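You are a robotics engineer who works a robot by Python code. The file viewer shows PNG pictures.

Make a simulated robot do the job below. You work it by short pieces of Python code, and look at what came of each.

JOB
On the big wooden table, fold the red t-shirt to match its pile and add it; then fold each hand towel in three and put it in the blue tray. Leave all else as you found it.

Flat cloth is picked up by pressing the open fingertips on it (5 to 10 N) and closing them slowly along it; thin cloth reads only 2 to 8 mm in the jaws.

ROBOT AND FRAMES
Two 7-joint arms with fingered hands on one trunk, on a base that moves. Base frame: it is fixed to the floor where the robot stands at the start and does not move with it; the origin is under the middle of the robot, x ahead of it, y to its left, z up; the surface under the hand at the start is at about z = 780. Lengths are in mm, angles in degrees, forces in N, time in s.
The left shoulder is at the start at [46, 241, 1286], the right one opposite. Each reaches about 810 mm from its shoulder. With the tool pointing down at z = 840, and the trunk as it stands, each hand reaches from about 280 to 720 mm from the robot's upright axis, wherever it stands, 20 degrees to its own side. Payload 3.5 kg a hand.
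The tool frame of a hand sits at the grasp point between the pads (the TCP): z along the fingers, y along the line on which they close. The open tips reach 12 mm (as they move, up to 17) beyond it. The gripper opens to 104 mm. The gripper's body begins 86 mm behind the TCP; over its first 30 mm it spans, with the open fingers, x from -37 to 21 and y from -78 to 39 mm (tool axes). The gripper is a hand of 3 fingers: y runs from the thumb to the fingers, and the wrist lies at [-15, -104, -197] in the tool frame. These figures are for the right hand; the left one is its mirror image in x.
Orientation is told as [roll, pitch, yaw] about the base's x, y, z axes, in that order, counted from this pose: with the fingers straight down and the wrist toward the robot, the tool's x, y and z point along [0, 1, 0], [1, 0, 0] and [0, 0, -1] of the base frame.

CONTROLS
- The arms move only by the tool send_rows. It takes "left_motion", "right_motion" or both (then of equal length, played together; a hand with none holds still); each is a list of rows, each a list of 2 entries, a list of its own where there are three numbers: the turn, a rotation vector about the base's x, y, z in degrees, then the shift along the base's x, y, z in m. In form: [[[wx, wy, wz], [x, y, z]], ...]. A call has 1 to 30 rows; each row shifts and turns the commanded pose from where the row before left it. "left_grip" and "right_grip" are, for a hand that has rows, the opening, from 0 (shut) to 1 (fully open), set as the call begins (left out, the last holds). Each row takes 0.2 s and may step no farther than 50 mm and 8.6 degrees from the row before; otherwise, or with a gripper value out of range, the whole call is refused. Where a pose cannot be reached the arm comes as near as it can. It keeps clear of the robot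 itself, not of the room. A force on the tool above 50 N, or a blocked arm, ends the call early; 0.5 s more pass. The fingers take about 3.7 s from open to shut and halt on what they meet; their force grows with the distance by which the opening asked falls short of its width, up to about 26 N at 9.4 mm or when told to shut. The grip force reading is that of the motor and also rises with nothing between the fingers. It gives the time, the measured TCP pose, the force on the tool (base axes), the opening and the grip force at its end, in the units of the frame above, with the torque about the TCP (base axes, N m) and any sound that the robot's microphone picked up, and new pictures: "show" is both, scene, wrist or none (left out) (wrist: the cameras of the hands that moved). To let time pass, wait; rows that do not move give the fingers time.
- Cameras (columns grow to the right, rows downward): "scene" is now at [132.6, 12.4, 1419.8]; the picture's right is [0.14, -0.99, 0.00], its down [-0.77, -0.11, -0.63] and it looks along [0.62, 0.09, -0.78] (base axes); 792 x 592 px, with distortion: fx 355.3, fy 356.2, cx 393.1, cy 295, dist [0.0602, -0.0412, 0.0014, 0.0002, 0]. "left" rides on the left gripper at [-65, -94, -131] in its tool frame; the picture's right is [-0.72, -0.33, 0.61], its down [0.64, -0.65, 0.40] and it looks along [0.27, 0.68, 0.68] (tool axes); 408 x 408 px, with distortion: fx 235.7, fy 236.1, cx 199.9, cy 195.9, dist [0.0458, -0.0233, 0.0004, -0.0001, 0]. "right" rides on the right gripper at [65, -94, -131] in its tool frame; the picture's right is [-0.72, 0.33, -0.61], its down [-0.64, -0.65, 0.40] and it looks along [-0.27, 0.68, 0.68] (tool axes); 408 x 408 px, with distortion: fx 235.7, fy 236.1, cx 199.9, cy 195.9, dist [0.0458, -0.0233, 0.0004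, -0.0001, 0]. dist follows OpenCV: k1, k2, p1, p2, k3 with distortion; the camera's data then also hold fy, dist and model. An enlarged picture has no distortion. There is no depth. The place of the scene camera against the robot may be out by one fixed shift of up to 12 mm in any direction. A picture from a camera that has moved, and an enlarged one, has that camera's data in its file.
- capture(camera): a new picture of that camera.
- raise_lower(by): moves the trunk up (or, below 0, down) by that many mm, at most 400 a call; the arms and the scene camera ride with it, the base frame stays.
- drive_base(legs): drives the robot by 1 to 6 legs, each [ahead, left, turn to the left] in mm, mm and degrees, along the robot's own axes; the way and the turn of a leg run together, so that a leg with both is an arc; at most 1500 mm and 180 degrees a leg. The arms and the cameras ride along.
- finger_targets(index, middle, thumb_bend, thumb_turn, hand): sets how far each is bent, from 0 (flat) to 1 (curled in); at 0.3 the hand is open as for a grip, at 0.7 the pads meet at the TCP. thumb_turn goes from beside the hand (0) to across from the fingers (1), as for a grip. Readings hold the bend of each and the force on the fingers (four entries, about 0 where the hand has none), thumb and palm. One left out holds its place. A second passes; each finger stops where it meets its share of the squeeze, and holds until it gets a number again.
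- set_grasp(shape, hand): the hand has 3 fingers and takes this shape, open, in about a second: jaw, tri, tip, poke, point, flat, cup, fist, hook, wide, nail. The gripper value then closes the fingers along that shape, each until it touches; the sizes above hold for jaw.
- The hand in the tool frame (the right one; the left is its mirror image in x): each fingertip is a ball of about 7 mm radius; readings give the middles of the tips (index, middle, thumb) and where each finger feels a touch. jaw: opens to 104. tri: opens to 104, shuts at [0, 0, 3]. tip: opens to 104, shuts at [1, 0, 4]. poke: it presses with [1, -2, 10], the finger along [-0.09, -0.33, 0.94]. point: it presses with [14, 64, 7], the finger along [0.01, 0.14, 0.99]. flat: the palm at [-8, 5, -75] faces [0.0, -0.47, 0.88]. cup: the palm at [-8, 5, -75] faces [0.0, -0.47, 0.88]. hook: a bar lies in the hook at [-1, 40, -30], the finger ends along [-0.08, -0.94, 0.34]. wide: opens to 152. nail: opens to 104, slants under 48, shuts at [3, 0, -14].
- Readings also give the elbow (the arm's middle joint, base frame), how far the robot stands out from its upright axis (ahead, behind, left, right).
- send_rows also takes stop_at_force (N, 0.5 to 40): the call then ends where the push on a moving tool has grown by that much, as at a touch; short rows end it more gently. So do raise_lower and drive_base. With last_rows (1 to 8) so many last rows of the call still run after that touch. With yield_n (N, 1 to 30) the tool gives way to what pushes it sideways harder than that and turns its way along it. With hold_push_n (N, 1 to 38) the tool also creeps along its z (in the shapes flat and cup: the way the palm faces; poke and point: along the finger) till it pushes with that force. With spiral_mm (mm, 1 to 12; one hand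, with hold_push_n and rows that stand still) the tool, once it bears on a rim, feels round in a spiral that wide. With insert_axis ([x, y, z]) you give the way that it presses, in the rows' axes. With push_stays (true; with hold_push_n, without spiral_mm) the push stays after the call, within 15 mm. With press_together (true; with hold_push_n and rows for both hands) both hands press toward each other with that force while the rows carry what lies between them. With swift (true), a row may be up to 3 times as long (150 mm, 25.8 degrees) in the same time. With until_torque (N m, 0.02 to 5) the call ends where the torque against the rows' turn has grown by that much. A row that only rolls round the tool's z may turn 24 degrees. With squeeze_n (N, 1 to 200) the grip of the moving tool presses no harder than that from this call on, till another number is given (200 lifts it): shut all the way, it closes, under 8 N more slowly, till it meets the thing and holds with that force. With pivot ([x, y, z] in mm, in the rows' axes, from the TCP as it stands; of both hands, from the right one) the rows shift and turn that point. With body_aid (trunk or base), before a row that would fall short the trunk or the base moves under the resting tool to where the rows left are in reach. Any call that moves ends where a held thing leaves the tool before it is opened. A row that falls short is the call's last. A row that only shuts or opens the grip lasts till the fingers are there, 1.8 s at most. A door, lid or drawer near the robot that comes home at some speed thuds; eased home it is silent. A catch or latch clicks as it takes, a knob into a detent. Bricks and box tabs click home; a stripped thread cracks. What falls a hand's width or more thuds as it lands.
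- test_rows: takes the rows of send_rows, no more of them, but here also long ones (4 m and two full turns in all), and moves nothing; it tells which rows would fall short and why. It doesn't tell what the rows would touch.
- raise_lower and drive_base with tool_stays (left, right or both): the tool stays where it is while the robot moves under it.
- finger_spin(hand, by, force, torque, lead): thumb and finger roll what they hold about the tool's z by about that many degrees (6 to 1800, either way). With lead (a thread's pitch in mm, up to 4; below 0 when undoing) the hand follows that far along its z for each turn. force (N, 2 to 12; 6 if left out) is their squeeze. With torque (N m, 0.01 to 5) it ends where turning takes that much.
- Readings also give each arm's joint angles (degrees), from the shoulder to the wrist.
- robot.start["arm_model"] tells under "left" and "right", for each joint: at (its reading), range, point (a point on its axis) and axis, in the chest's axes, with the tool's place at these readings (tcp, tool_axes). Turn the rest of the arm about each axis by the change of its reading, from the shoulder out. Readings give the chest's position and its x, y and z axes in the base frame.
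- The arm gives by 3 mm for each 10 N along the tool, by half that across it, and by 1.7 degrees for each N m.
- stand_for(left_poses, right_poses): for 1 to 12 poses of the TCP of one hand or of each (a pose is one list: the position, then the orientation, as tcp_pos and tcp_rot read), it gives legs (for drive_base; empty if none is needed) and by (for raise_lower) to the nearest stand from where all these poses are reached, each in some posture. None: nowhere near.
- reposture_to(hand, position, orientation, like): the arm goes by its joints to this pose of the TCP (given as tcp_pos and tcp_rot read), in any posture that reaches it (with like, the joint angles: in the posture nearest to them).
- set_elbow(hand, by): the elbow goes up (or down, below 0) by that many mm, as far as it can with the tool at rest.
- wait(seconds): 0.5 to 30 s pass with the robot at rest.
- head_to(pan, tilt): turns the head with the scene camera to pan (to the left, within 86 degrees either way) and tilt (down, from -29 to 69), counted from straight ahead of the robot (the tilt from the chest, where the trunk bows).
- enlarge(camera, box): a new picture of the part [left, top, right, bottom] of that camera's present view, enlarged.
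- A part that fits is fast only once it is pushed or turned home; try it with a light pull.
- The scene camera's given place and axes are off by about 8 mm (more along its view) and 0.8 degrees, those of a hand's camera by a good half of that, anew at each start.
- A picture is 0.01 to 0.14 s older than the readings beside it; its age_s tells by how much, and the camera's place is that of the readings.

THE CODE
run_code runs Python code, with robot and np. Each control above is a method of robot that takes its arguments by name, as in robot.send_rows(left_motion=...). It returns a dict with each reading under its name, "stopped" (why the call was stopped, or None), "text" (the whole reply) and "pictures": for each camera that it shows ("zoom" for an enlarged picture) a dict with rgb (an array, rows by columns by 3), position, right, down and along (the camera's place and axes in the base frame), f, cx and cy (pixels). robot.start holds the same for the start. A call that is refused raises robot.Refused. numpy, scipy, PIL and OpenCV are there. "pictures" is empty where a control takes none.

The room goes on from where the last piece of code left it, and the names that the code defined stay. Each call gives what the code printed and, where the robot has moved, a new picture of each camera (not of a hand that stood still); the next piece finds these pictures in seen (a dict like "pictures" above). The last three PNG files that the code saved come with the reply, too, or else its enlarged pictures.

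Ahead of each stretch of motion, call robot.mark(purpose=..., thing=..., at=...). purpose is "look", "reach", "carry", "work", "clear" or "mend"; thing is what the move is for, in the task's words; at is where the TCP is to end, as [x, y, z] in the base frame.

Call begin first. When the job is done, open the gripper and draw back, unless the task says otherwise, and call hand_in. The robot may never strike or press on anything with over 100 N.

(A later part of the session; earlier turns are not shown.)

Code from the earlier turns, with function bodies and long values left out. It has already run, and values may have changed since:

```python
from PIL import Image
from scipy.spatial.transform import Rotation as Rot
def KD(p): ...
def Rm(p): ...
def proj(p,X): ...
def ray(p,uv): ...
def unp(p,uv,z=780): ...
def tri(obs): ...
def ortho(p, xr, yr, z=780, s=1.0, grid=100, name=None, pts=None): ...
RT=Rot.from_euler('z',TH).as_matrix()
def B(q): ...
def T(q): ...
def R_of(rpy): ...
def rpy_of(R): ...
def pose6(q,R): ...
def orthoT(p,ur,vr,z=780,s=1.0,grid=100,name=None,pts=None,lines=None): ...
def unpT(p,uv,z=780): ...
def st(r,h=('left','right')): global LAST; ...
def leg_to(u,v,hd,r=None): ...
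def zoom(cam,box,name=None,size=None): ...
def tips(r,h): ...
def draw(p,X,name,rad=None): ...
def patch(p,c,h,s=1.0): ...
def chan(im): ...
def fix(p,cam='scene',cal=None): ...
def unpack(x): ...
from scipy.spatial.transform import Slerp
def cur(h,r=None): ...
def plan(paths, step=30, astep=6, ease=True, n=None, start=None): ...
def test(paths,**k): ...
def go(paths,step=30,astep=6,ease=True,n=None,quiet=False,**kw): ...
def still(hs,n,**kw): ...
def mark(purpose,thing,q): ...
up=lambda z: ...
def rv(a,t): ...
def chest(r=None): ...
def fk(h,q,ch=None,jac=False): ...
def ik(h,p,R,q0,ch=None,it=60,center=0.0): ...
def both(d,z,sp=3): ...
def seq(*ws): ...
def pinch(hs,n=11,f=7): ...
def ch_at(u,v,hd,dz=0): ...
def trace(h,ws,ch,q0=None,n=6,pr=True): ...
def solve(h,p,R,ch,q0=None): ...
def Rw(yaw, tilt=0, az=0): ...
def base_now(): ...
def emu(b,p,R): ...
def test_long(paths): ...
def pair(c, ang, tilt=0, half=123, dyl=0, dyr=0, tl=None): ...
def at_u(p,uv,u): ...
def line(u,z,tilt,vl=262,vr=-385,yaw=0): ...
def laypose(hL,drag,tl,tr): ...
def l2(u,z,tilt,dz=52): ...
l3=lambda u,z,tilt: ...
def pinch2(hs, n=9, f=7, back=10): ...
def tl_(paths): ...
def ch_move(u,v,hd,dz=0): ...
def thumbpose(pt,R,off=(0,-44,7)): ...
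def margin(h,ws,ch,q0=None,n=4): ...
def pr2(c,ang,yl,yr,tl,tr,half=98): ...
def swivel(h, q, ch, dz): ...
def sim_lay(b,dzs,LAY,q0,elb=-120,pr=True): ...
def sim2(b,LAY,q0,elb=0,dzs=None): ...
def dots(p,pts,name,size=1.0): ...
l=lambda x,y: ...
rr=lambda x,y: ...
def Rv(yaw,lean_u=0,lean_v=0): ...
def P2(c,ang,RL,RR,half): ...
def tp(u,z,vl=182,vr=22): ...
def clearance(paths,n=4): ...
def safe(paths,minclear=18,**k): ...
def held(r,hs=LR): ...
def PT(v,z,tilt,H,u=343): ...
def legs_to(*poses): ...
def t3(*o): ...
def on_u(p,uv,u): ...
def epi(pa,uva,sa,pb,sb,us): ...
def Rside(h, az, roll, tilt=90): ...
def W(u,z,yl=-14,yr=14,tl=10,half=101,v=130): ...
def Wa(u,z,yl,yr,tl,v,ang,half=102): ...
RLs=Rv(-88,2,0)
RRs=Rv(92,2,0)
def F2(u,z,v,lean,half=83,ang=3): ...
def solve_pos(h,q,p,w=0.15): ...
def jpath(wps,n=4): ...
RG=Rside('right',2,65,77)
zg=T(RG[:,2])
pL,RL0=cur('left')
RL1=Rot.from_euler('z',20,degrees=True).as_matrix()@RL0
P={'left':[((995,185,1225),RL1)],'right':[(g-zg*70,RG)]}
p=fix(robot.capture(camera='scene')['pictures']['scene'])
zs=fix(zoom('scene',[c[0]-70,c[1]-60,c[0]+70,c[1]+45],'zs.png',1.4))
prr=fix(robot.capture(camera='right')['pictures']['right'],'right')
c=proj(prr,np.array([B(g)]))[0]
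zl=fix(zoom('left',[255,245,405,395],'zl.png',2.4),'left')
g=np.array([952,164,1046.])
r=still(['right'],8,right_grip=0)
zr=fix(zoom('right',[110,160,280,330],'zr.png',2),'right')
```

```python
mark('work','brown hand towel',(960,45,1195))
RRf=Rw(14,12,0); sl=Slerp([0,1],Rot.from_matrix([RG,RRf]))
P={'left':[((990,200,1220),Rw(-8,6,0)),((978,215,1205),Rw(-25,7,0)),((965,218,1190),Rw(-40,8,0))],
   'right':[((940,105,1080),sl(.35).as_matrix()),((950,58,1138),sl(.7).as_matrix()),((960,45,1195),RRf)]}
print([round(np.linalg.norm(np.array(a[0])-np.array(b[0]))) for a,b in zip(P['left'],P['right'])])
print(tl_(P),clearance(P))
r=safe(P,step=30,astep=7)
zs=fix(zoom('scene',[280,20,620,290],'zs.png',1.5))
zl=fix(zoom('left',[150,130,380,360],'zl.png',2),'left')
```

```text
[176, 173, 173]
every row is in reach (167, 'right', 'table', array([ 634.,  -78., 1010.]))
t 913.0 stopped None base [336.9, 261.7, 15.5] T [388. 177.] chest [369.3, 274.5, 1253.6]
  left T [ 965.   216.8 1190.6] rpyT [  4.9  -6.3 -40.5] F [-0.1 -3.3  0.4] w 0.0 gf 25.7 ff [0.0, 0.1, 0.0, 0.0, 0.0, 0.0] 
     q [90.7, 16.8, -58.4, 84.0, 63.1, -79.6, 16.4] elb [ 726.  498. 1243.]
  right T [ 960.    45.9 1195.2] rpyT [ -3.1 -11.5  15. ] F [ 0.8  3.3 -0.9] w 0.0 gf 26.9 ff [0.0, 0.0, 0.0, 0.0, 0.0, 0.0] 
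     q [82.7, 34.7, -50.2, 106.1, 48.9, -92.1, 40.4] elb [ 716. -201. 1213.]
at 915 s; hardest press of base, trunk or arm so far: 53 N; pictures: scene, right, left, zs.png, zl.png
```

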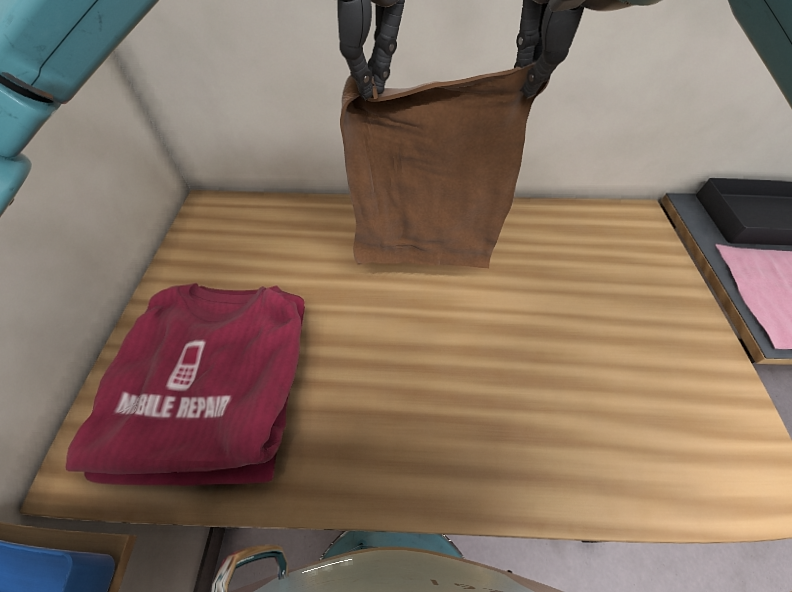

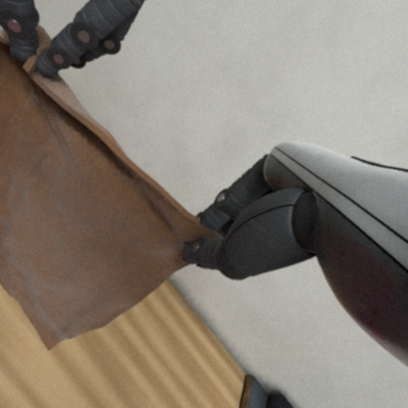

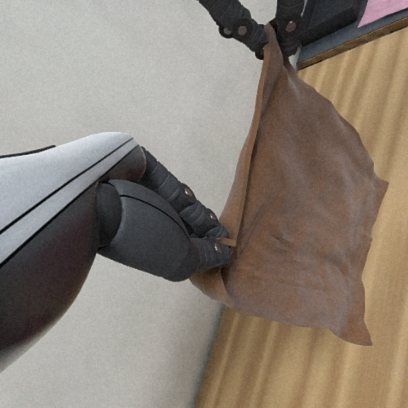

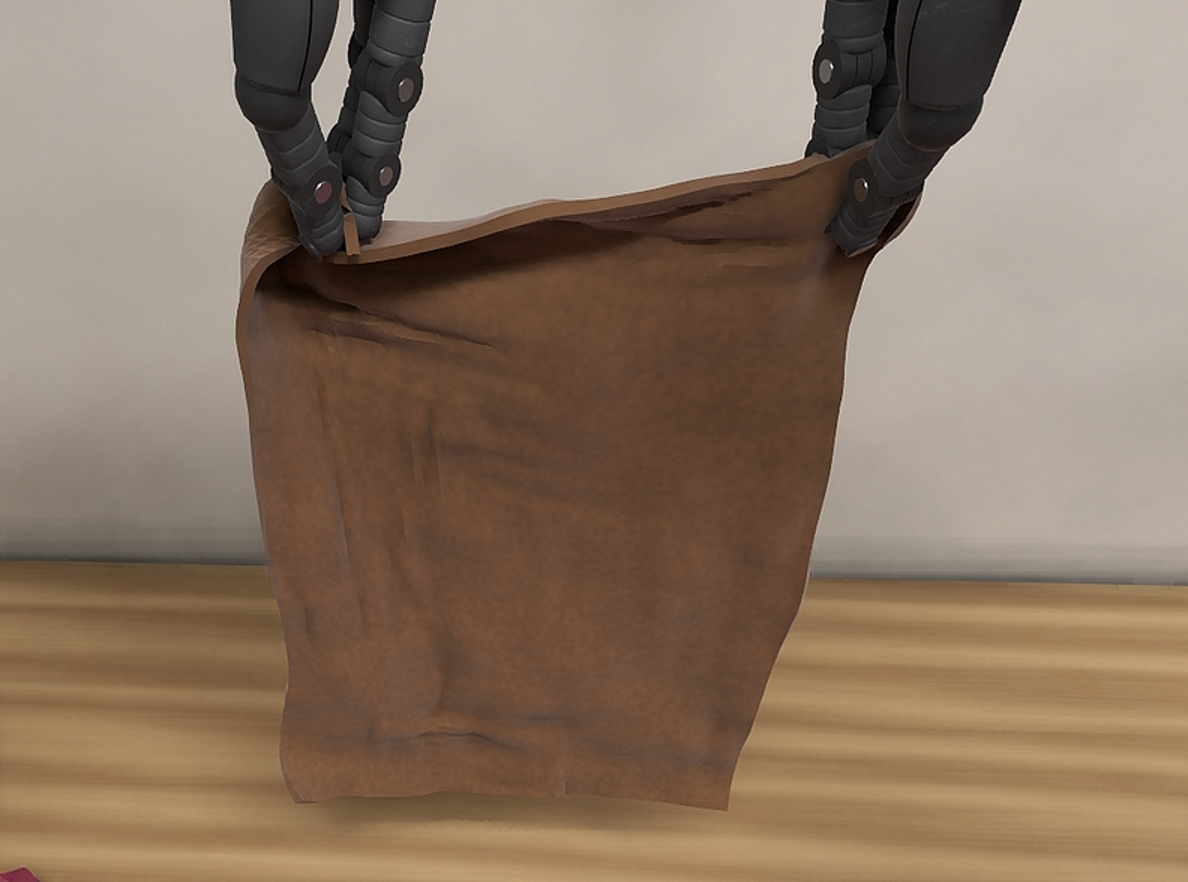

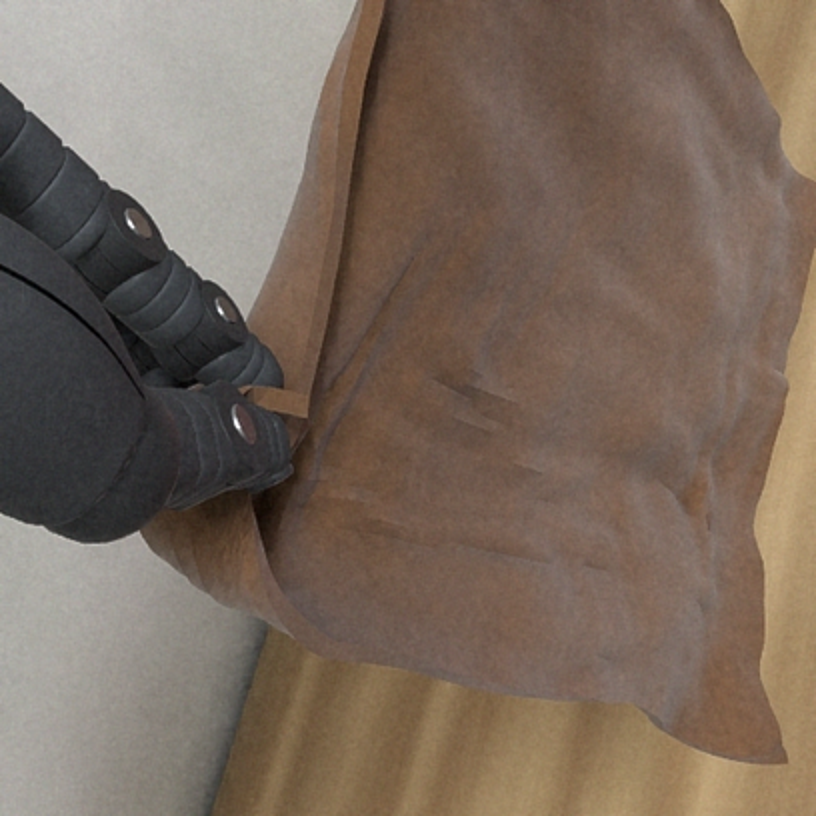

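```python
pl=fix(robot.capture(camera='left')['pictures']['left'],'left'); prr=fix(robot.capture(camera='right')['pictures']['right'],'right')
print('BL',t3((zs,(297,802),1.5),(zl,(787,763),2)))
print('BR',t3((zs,(728,810),1.5),(prr,(50,350),1)))
def Wb(u,z,yl,yr,tl,v=125,ang=0,half=85): return pr2((u,v,z),ang,yl,yr,tl,tl,half)
for yl in (-40,-55):
    P=seq(Wb(1020,1150,-40,14,10),Wb(1015,1100,-40,14,10),Wb(885,1000,yl,14,8),Wb(765,903,yl,18,4),Wb(700,855,yl,19,1),Wb(652,820,yl,20,-2))
    print(yl,robot.test_rows(**plan(P,step=30))['text'].split('\n')[0][:200],clearance(P)); trace('left',P['left'],chest())
```

```text
BL (array([935., 254., 907.]), [[np.float64(-2.4), np.float64(0.1)], [np.float64(0.0), np.float64(-2.9)]])
BR (array([957.,  20., 882.]), [[np.float64(-0.8), np.float64(-0.2)], [np.float64(0.2), np.float64(0.4)]])
-40 every row is in reach (8, 'left', 'tray', array([ 560.,  567., 1017.]))
    left [1020.  210. 1150.] err 0 q [ 89.  12. -62.  70.  61. -69.   9.] elb [ 731.  474. 1233.]
    left [1015.  210. 1100.] err 0 q [ 84.  14. -65.  74.  58. -65.  11.] elb [ 726.  484. 1205.]
    left [ 885.  210. 1000.] err 0 q [ 69.  27. -72. 109.  41. -69.  34.] elb [ 685.  544. 1135.]
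    left [765. 210. 903.] err 0 q [ 53.  31. -80. 124.  22. -72.  46.] elb [ 632.  563. 1071.]
    left [700. 210. 855.] err 0 q [ 42.  32. -84. 127.  12. -72.  50.] elb [ 593.  566. 1038.]
    left [652. 210. 820.] err 0 q [ 34.  33. -85. 127.   5. -71.  50.] elb [ 558.  567. 1016.]
-55 every row is in reach (15, 'left', 'tray', array([ 559.,  579., 1025.]))
    left [1020.  210. 1150.] err 0 q [ 89.  12. -62.  70.  61. -69.   9.] elb [ 731.  474. 1233.]
    left [1015.  210. 1100.] err 0 q [ 84.  14. -65.  74.  58. -65.  11.] elb [ 726.  484. 1205.]
    left [ 885.  210. 1000.] err 0 q [ 70.  28. -71. 105.  54. -63.  14.] elb [ 685.  550. 1141.]
    left [765. 210. 903.] err 0 q [ 53.  33. -77. 122.  34. -63.  27.] elb [ 631.  574. 1078.]
    left [700. 210. 855.] err 0 q [ 43.  35. -81. 125.  24. -63.  31.] elb [ 592.  578. 1046.]
    left [652. 210. 820.] err 0 q [ 35.  35. -82. 126.  17. -62.  32.] elb [ 560.  579. 1025.]
at 915 s; hardest press of base, trunk or arm so far: 53 N; pictures: scene
```

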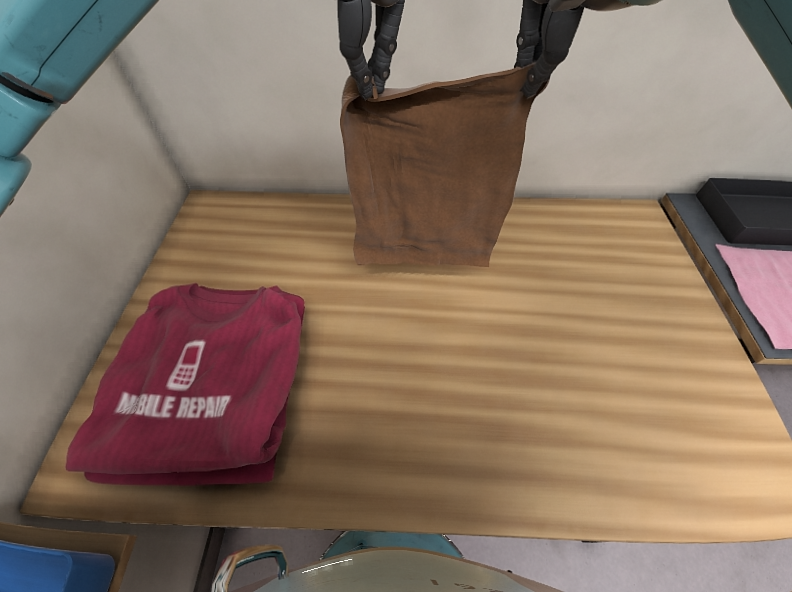

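```python
def Wb(u,z,yl,yr,tl,v=125,du=0,dz=0,half=84): return {'left':((u+du,v+half,z+dz),Rw(yl,tl,0)),'right':((u,v-half,z),Rw(yr,tl,0))}
mark('work','brown hand towel',(670,209,818))
P=seq(Wb(1035,1150,-40,14,10,dz=-18),Wb(1030,1102,-40,14,10,du=4,dz=-18),Wb(890,1003,-45,14,8,du=12,dz=-12),Wb(765,903,-50,18,4,du=15,dz=-8))
print(robot.test_rows(**plan(P,step=28))['text'].split('\n')[0][:200],clearance(P))
r=safe(P,step=28)
p=fix(robot.capture(camera='scene')['pictures']['scene'])
orthoT(p,(600,1100),(-100,360),z=783,s=2,grid=50,name='o.png')
```

```text
every row is in reach (93, 'left', 'tray', array([ 632.,  567., 1075.]))
t 919.7 stopped None base [336.9, 261.7, 15.5] T [388. 177.] chest [369.3, 274.6, 1253.4]
  left T [780.2 209.7 895. ] rpyT [  3.2  -2.4 -49.7] F [ 0.4 -1.2  0.1] w 0.0 gf 26.0 ff [0.0, 0.1, 0.1, 0.1, 0.0, 0.1] 
     q [51.1, 31.5, -75.3, 118.8, 30.8, -64.5, 30.3] elb [ 628.  565. 1068.]
  right T [764.9  41.1 902.2] rpyT [-1.1 -4.1 17.5] F [ 1.1  1.8 -0.5] w 0.0 gf 26.4 ff [0.0, 0.0, 0.0, 0.0, 0.1, 0.0] 
     q [37.7, 52.1, -68.2, 137.6, 11.7, -76.8, 63.3] elb [ 579. -275. 1083.]
at 920 s; hardest press of base, trunk or arm so far: 53 N; pictures: scene, right, left, o.png
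```

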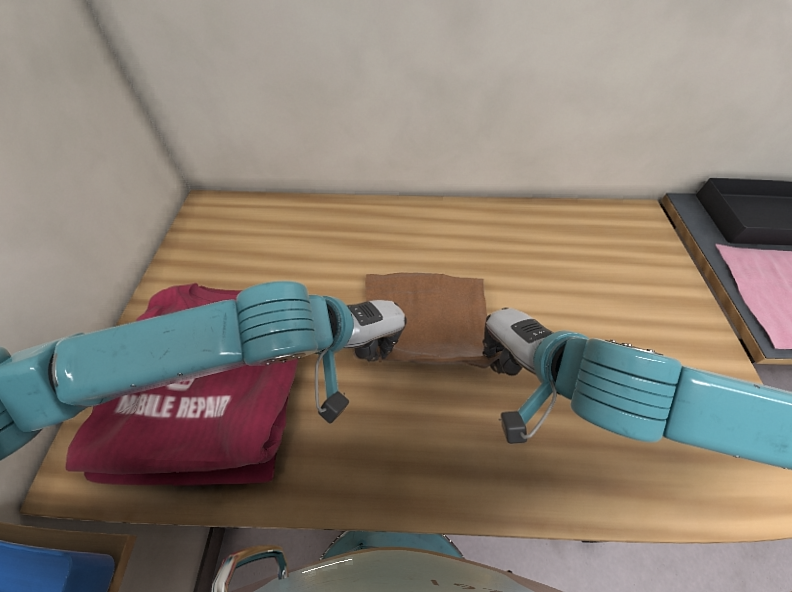

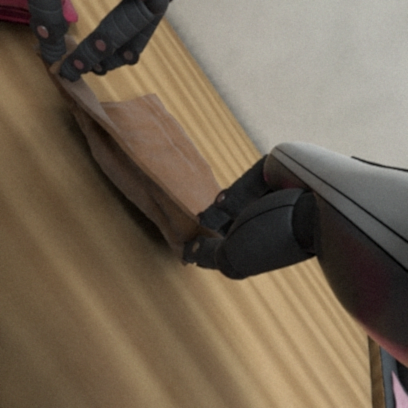

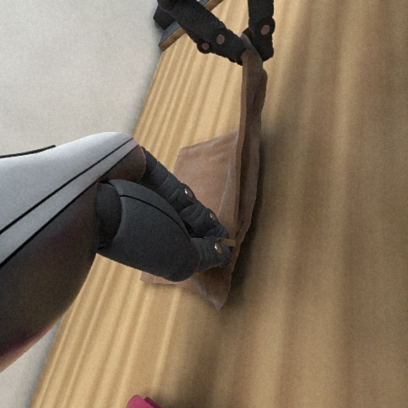

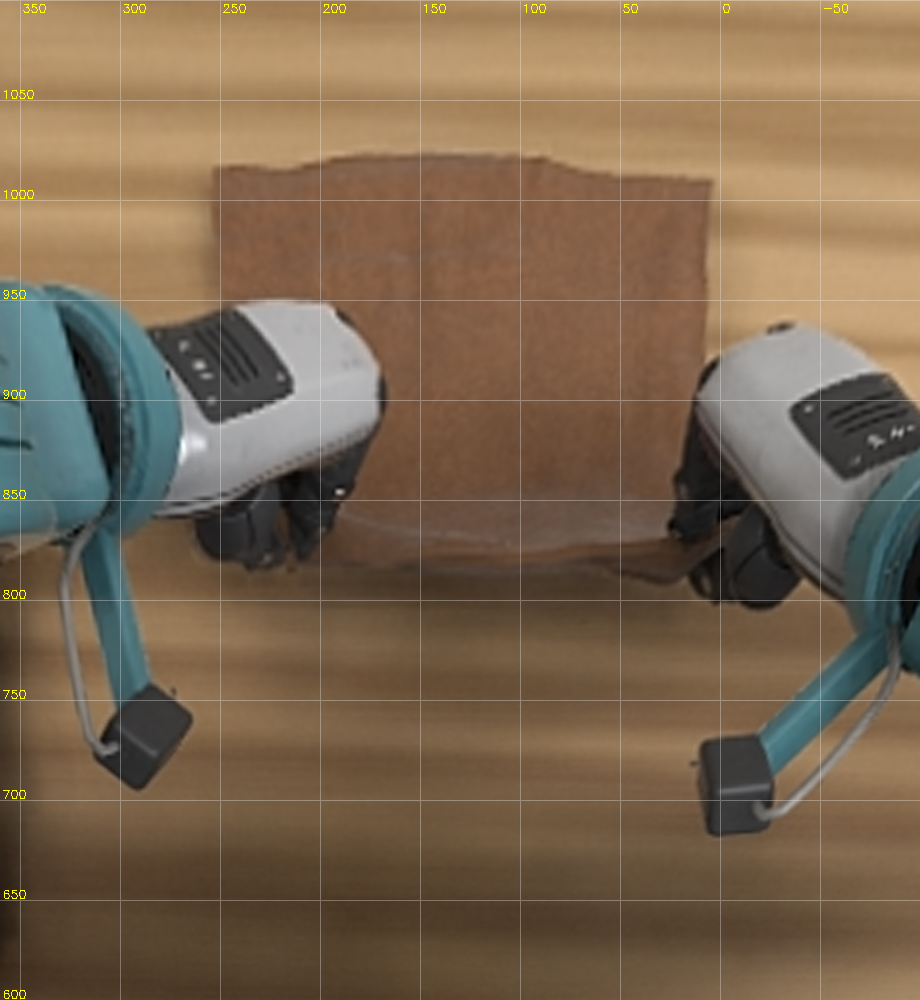

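```python
r=st(robot.set_elbow(hand='left',by=50),['left'])
P=seq(Wb(700,855,-50,19,0,du=10,dz=-5),Wb(654,820,-50,20,-4,du=6,dz=-3))
print(robot.test_rows(**plan(P,step=25))['text'].split('\n')[0][:200],clearance(P))
r=safe(P,step=25,minclear=25)
p=fix(robot.capture(camera='scene')['pictures']['scene'])
orthoT(p,(580,1040),(-100,360),z=783,s=2,grid=50,name='o.png')
zl=fix(zoom('left',[150,130,380,360],'zl.png',2),'left')
```

```text
t 920.6 stopped None base [336.9, 261.7, 15.5] T [388. 177.] chest [369.6, 274.6, 1253.3]
  left T [780.6 209.7 894.2] rpyT [  3.2  -2.4 -49.6] F [ 0.5 -1.5  0.6] w 0.0 gf 26.3 ff [0.0, 0.1, 0.0, 0.0, 0.0, 0.0] 
     q [65.3, 32.9, -91.2, 118.8, 31.1, -57.9, 43.1] elb [ 660.  571. 1116.]
every row is in reach (52, 'left', 'tray', array([ 602.,  530., 1044.]))
t 922.8 stopped None base [336.9, 261.7, 15.5] T [388. 177.] chest [369.3, 274.6, 1253.2]
  left T [659.3 208.9 817.6] rpyT [ -3.    2.5 -50.2] F [ 0.8 -0.3  0.7] w 0.0 gf 25.6 ff [0.1, 0.0, 0.0, 0.0, 0.1, 0.0] 
     q [49.8, 34.0, -97.4, 124.3, 16.2, -59.9, 50.7] elb [ 612.  576. 1059.]
  right T [653.4  40.6 820.3] rpyT [ 1.5  3.9 20. ] F [0.1 1.6 0.1] w 0.0 gf 25.8 ff [0.1, 0.1, 0.0, 0.0, 0.1, 0.0] 
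     q [23.2, 54.1, -78.0, 137.8, -2.7, -72.0, 69.0] elb [ 527. -283. 1063.]
at 923 s; hardest press of base, trunk or arm so far: 53 N; pictures: scene, right, left, o.png, zl.png
```

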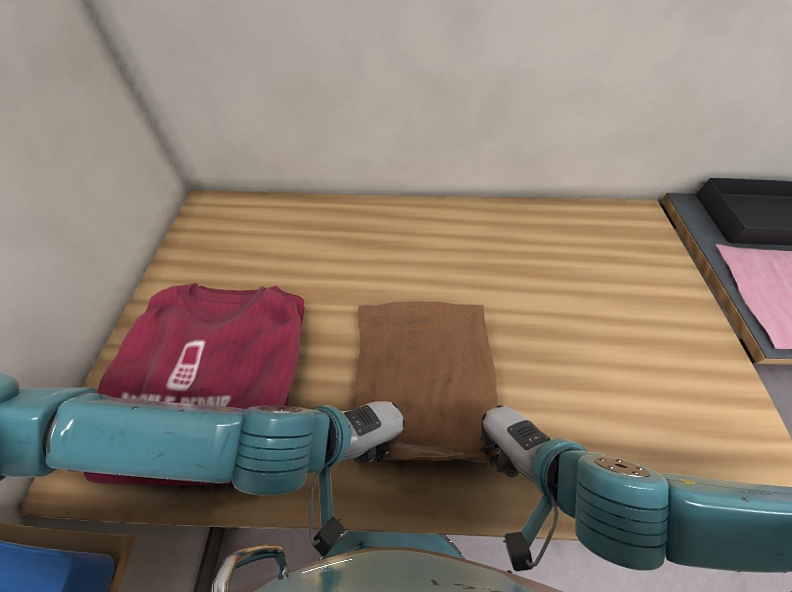

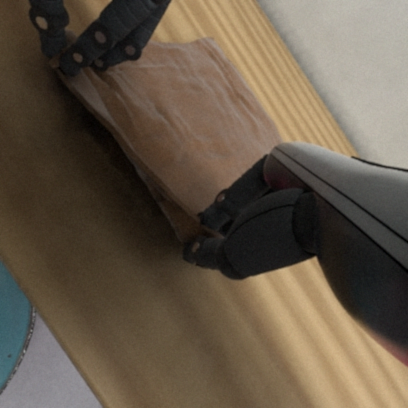

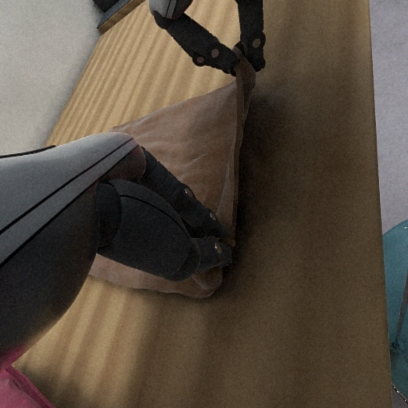

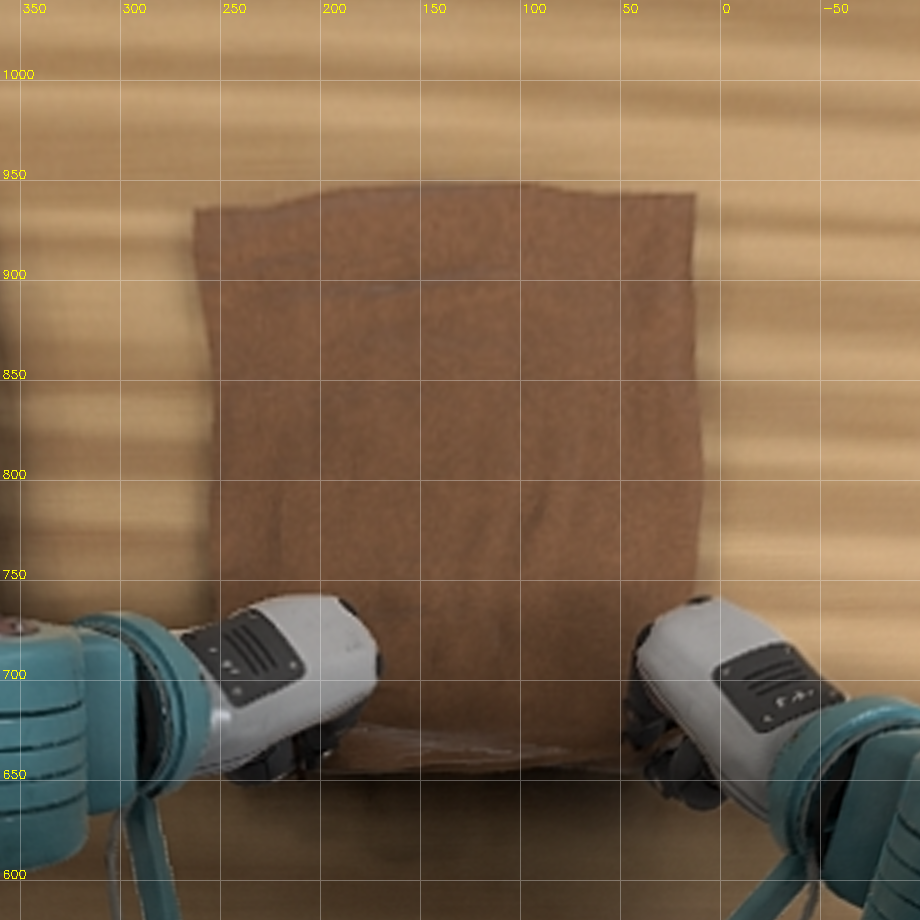

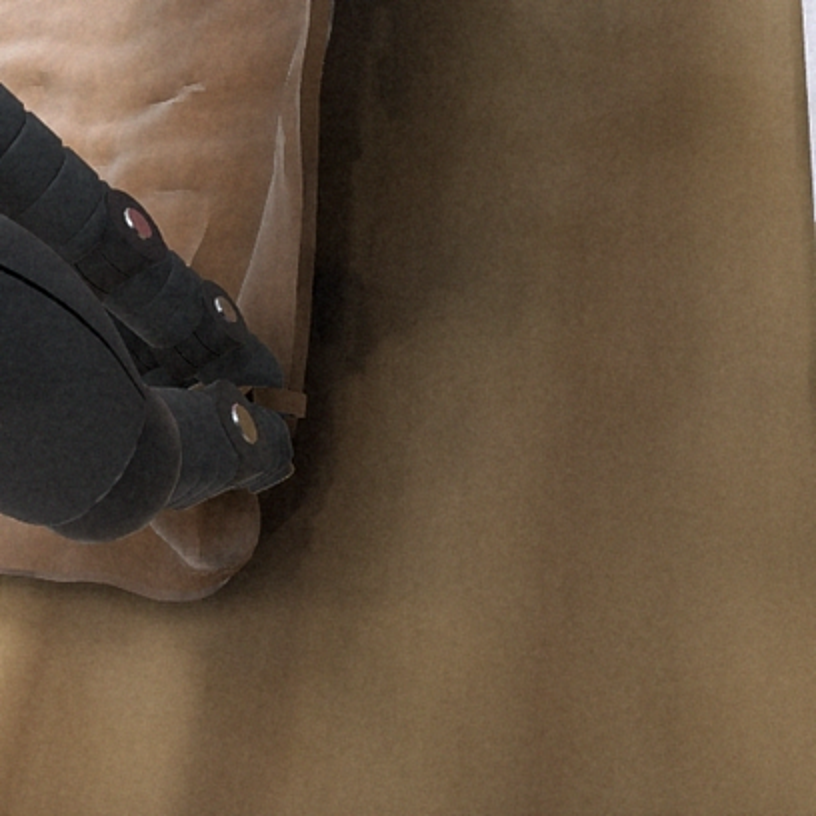

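```python
def mk(az,T1):
    return {'left':[((680,208,855),Rw(-50,12,180)),((722,208,876),Rw(-50,18,az)),((768,208,858),Rw(-50,T1*.68,az)),((799,208,824),Rw(-50,T1,az))],
            'right':[((674,41,856),Rw(19,-12,0)),((717,41,880),Rw(17,-14,0)),((766,41,856),Rw(15,-19,0)),((800,41,812),Rw(14,-22,0))]}
for az,T1 in ((-140,50),(-160,45),(-180,42)):
    P=mk(az,T1)
    print(az,T1,robot.test_rows(**plan(P,step=22))['text'].split('\n')[0][:200],clearance(P)); trace('left',P['left'],chest())
```

```text
-140 50 every row is in reach (39, 'left', 'pile', array([855., 391., 939.]))
    left [680 208 855] err 0 q [ 55.  34. -89. 123.  37. -62.  43.] elb [ 630.  575. 1078.]
    left [722 208 876] err 0 q [ 54.  39. -82. 118.  51. -47.  32.] elb [ 618.  598. 1087.]
    left [768 208 858] err 0 q [ 52.  35. -77.  94.  89. -41.  -0.] elb [ 625.  580. 1077.]
    left [799 208 824] err 0 q [ 45.  22. -62.  63. 110. -58. -28.] elb [ 626.  518. 1038.]
-160 45 every row is in reach (74, 'left', 'tray', array([ 619.,  530., 1059.]))
    left [680 208 855] err 0 q [ 55.  34. -89. 123.  37. -62.  43.] elb [ 630.  575. 1078.]
    left [722 208 876] err 0 q [ 57.  35. -83. 115.  55. -55.  32.] elb [ 634.  583. 1091.]
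    left [768 208 858] err 0 q [ 57.  30. -77.  93.  81. -54.   9.] elb [ 647.  557. 1084.]
    left [799 208 824] err 0 q [ 53.  17. -69.  61.  98. -65. -13.] elb [ 658.  496. 1062.]
-180 42 every row is in reach (74, 'left', 'tray', array([ 619.,  530., 1059.]))
    left [680 208 855] err 0 q [ 55.  34. -89. 123.  37. -62.  43.] elb [ 630.  575. 1078.]
    left [722 208 876] err 0 q [ 59.  32. -83. 114.  55. -62.  33.] elb [ 650.  565. 1094.]
    left [768 208 858] err 0 q [ 60.  25. -79.  92.  74. -63.  16.] elb [ 666.  533. 1092.]
    left [799 208 824] err 0 q [ 59.  12. -75.  59.  88. -71.  -4.] elb [ 680.  468. 1081.]
at 923 s; hardest press of base, trunk or arm so far: 53 N; pictures: scene
```

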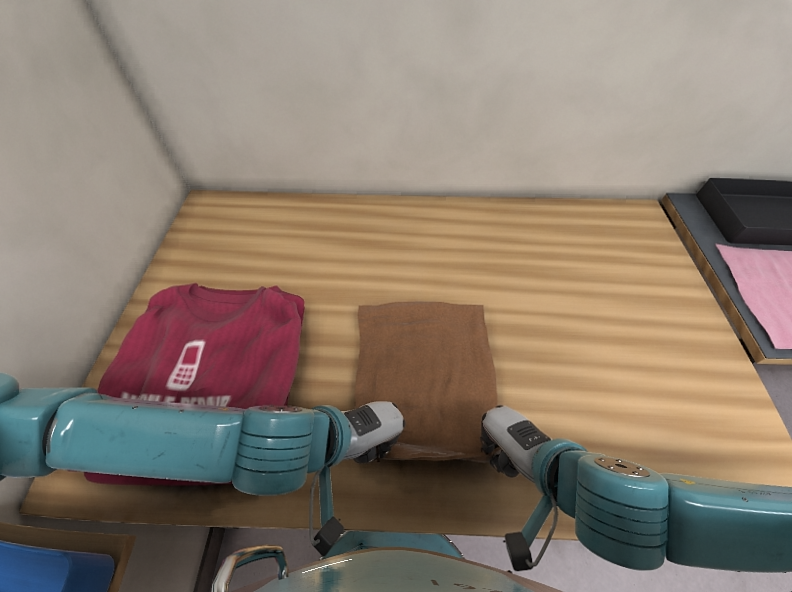

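```python
mark('work','brown hand towel',(797,211,824))
P=mk(-155,48)
P['left'][-1]=((795,212,824),P['left'][-1][1])
print(clearance(P))
r=safe(P,step=22)
p=fix(robot.capture(camera='scene')['pictures']['scene'])
orthoT(p,(660,1000),(-60,340),z=790,s=2.4,grid=50,name='o.png')
zl=fix(zoom('left',[150,130,380,360],'zl.png',2),'left')
c=proj(p,np.array([B([790,200,800])]))[0]
zs=fix(zoom('scene',[c[0]-60,c[1]-45,c[0]+60,c[1]+45],'zs.png',1.3))
```

```text
(65, 'left', 'pile', array([876., 365., 965.]))
t 925.4 stopped None base [336.9, 261.7, 15.5] T [388. 177.] chest [369.5, 274.7, 1252.5]
  left T [794.6 211.9 823.8] rpyT [-47.2  11.1 -54.9] F [ 0.2 -0.   0.9] w 0.0 gf 25.9 ff [0.0, 0.1, 0.1, 0.0, 0.0, 0.0] 
     q [57.4, 20.5, -80.0, 60.5, 114.7, -58.3, -19.7] elb [ 664.  511. 1075.]
  right T [800.8  40.7 812. ] rpyT [ 5.4 21.2 15.3] F [-0.1  0.8 -0.8] w 0.0 gf 25.8 ff [0.1, 0.1, 0.1, 0.1, 0.1, 0.0] 
     q [44.9, 40.3, -67.3, 104.2, 43.2, -72.0, 48.5] elb [ 625. -226. 1067.]
at 926 s; hardest press of base, trunk or arm so far: 53 N; pictures: scene, right, left, o.png, zl.png, zs.png
```

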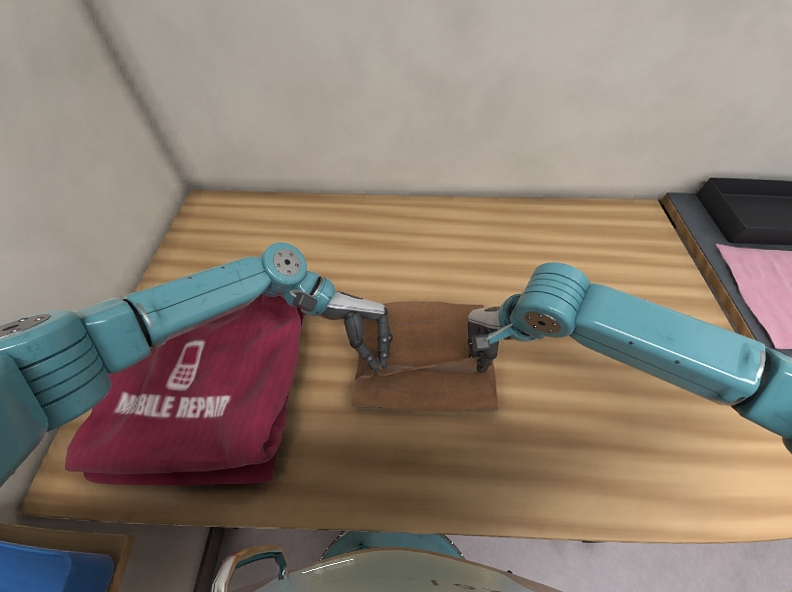

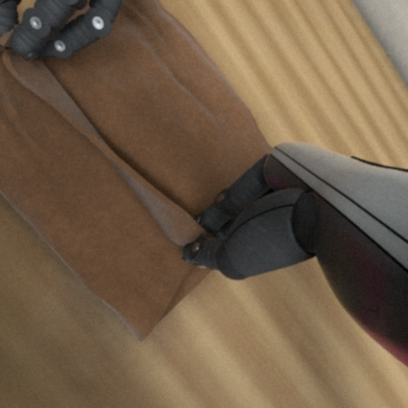

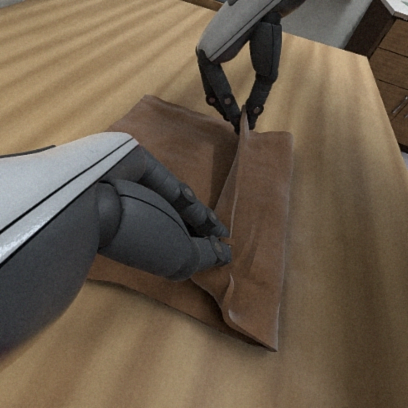

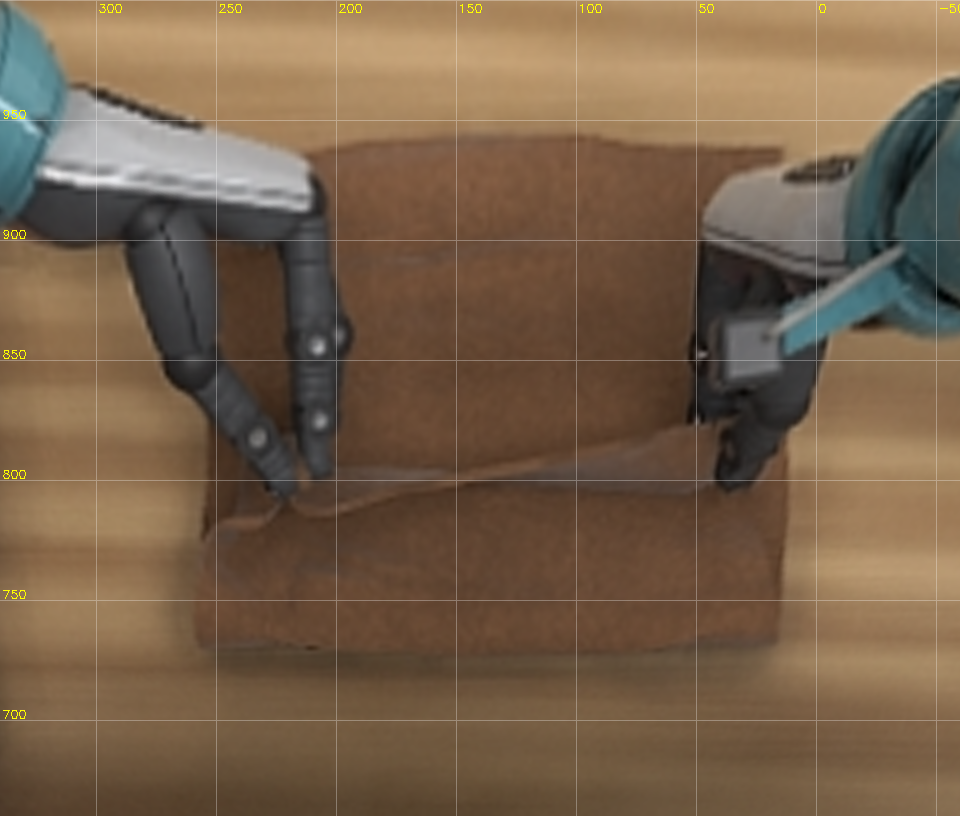

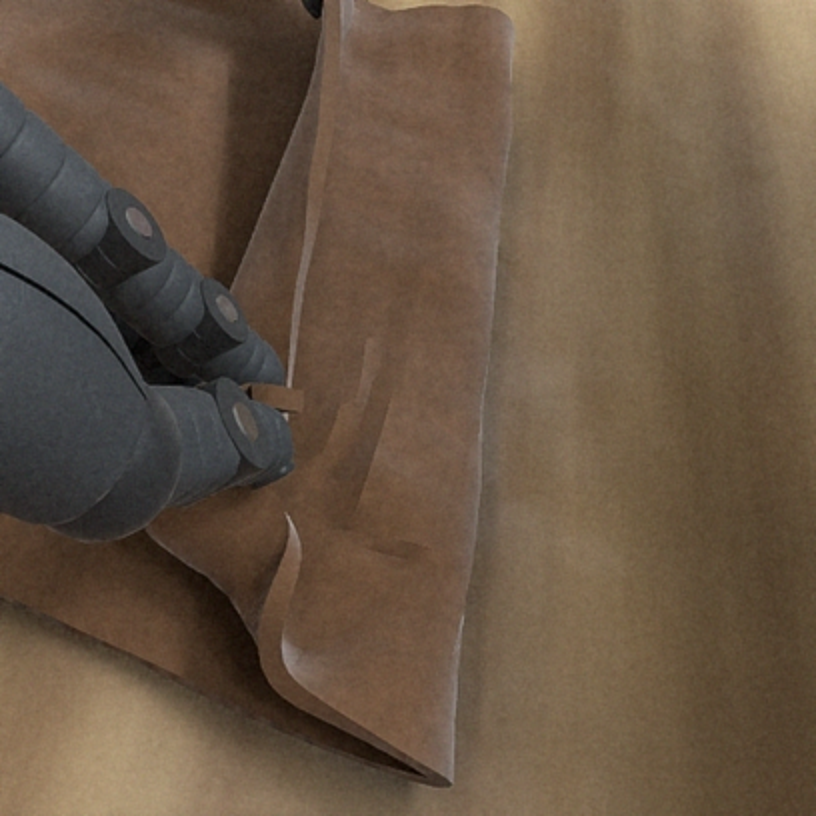

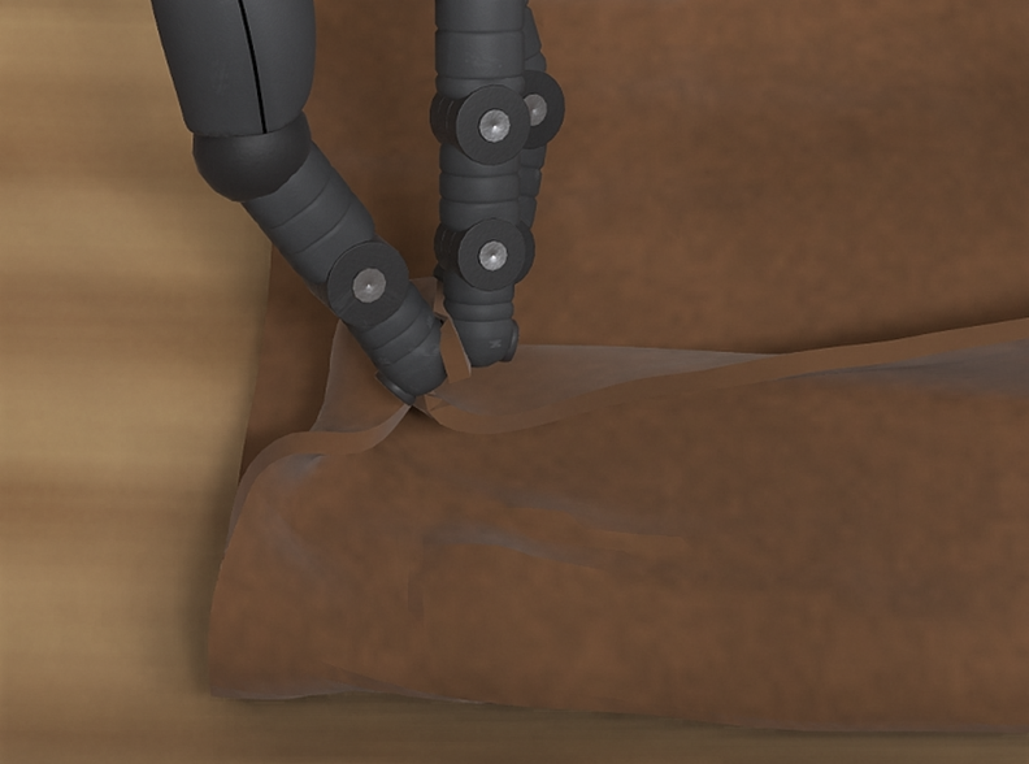

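```python
mark('clear','brown hand towel',(850,240,870))
r=still(['left'],5,left_grip=0.42)
pL,RL0=cur('left'); z=T(RL0[:,2])
r=safe({'left':[(pL-z*35+[8,0,0],None),((858,240,872),Rw(-60,34,-160))]},step=16)
p=fix(robot.capture(camera='scene')['pictures']['scene'])
orthoT(p,(660,1000),(-60,340),z=790,s=2.4,grid=50,name='o.png')
zl=fix(zoom('left',[170,130,400,360],'zl.png',2),'left')
```

```text
t 927.5 stopped None base [336.9, 261.7, 15.5] T [388. 177.] chest [369.5, 274.7, 1252.5]
  left T [794.9 212.2 823.8] rpyT [-47.   11.1 -54.8] F [0.4 0.5 1.2] w 43.7 gf 0.0 ff [0.1, 0.0, 0.1, 0.0, 0.0, 0.1] 
     q [57.5, 20.6, -80.1, 60.7, 114.5, -58.1, -19.5] elb [ 665.  512. 1075.]
t 929.4 stopped None base [336.9, 261.7, 15.5] T [388. 177.] chest [369.3, 274.6, 1253.4]
  left T [858.6 241.  872.1] rpyT [-33.6   5.5 -61.9] F [0.3 0.5 0.6] w 43.7 gf 0.0 ff [0.0, 0.1, 0.0, 0.0, 0.0, 0.0] 
     q [66.7, 19.9, -79.3, 56.9, 112.2, -63.5, -30.3] elb [ 691.  509. 1116.]
at 929 s; hardest press of base, trunk or arm so far: 53 N; pictures: scene, left, o.png, zl.png
```

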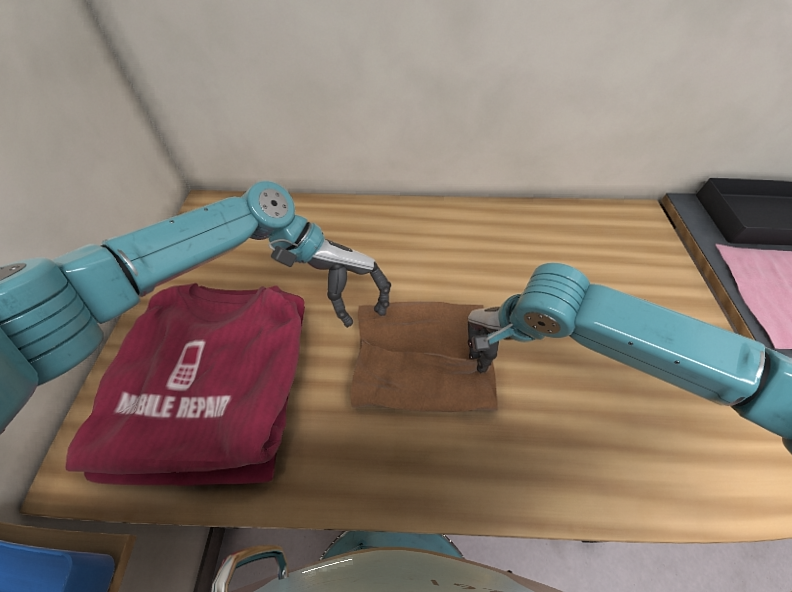

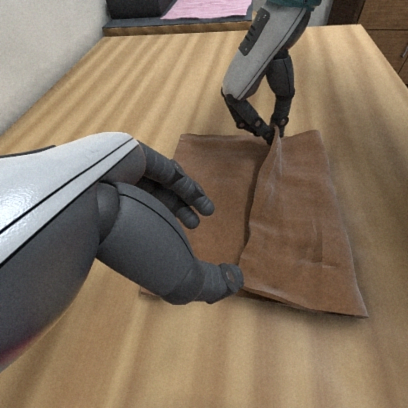

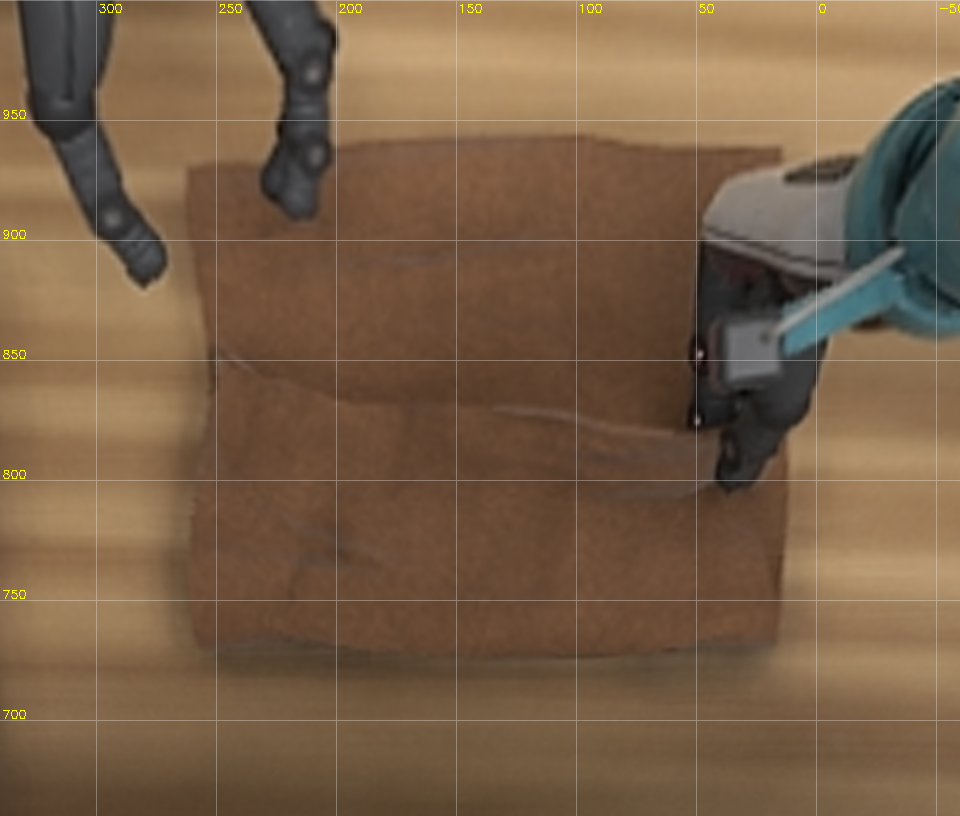

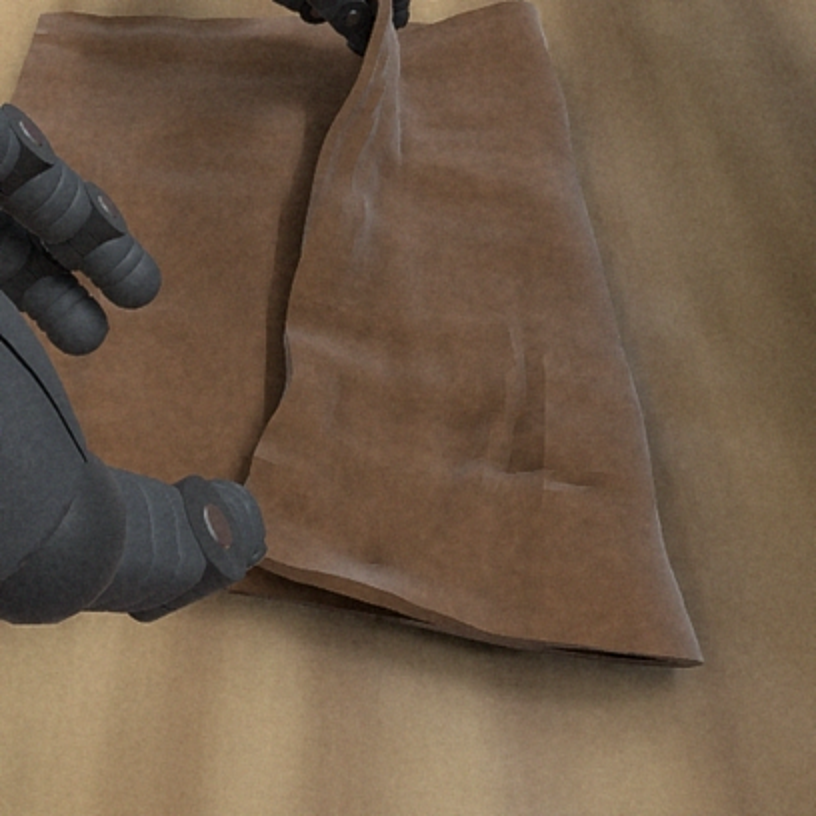

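```python
mark('reach','brown hand towel far edge',(916,222,797))
r=still(['right'],4,right_grip=0.32)
P={'left':[((870,236,870),Rw(-66,26,-160)),((916,222,845),RLs)],'right':[((816,40,862),Rw(20,-18,0)),((923,53,845),RRs)]}
print(clearance(P)); trace('left',P['left'],chest())
r=safe(P,step=22,astep=7.5,left_grip=0.45,right_grip=0.45)
pl=fix(robot.capture(camera='left')['pictures']['left'],'left'); prr=fix(robot.capture(camera='right')['pictures']['right'],'right')
p=fix(robot.capture(camera='scene')['pictures']['scene'])
tl=[T(x) for x in tips(r,'left')]; tr=[T(x) for x in tips(r,'right')]
print(np.round(tl),np.round(tr))
a=orthoT(pl,(840,980),(170,310),z=785,s=4,grid=20,pts=tl); b=orthoT(prr,(850,990),(-10,130),z=785,s=4,grid=20,pts=tr)
Image.fromarray(np.hstack([a,b])).save('a.png')
orthoT(p,(680,1000),(-40,340),z=785,s=2.5,grid=50,name='o.png',pts=tl+tr)
```

```text
t 930.9 stopped None base [336.9, 261.7, 15.5] T [388. 177.] chest [369.3, 274.6, 1253.4]
  right T [800.5  40.6 812.1] rpyT [ 5.4 21.2 15.3] F [-0.   1.2 -0.7] w 33.5 gf 0.1 ff [0.1, 0.0, 0.1, 0.0, 0.1, 0.0] 
     q [44.8, 40.3, -67.3, 104.1, 43.1, -71.9, 48.5] elb [ 624. -226. 1068.]
(139, 'left', 'pile', array([ 924.,  374., 1039.]))
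    left [870 236 870] err 0 q [ 65.  19. -74.  59. 105. -63. -36.] elb [ 688.  506. 1109.]
    left [916 222 845] err 0 q [ 64.  13. -72.  56.  91. -58. -62.] elb [ 691.  476. 1102.]
t 934.3 stopped None base [336.9, 261.7, 15.5] T [388. 177.] chest [369.4, 274.6, 1253.2]
  left T [915.8 221.9 844.5] rpyT [  2.1   0.1 -87.8] F [0.5 0.5 0.1] w 46.2 gf 0.1 ff [0.0, 0.1, 0.0, 0.1, 0.0, 0.0] 
     q [68.1, 14.4, -81.9, 56.6, 99.0, -52.7, -61.9] elb [ 699.  481. 1118.]
  right T [923.1  53.4 844.6] rpyT [-1.8  0.  91.9] F [ 0.1  0.3 -0.2] w 45.0 gf 0.0 ff [0.2, 0.0, 0.0, 0.0, 0.0, 0.0] 
     q [58.7, 28.1, -62.4, 61.9, 92.9, -65.3, -72.3] elb [ 687. -168. 1096.]
[[911. 192. 840.]
 [928. 192. 841.]
 [915. 253. 842.]] [[916.  83. 840.]
 [933.  84. 841.]
 [924.  22. 841.]]
at 934 s; hardest press of base, trunk or arm so far: 53 N; pictures: scene, right, left, a.png, o.png
```

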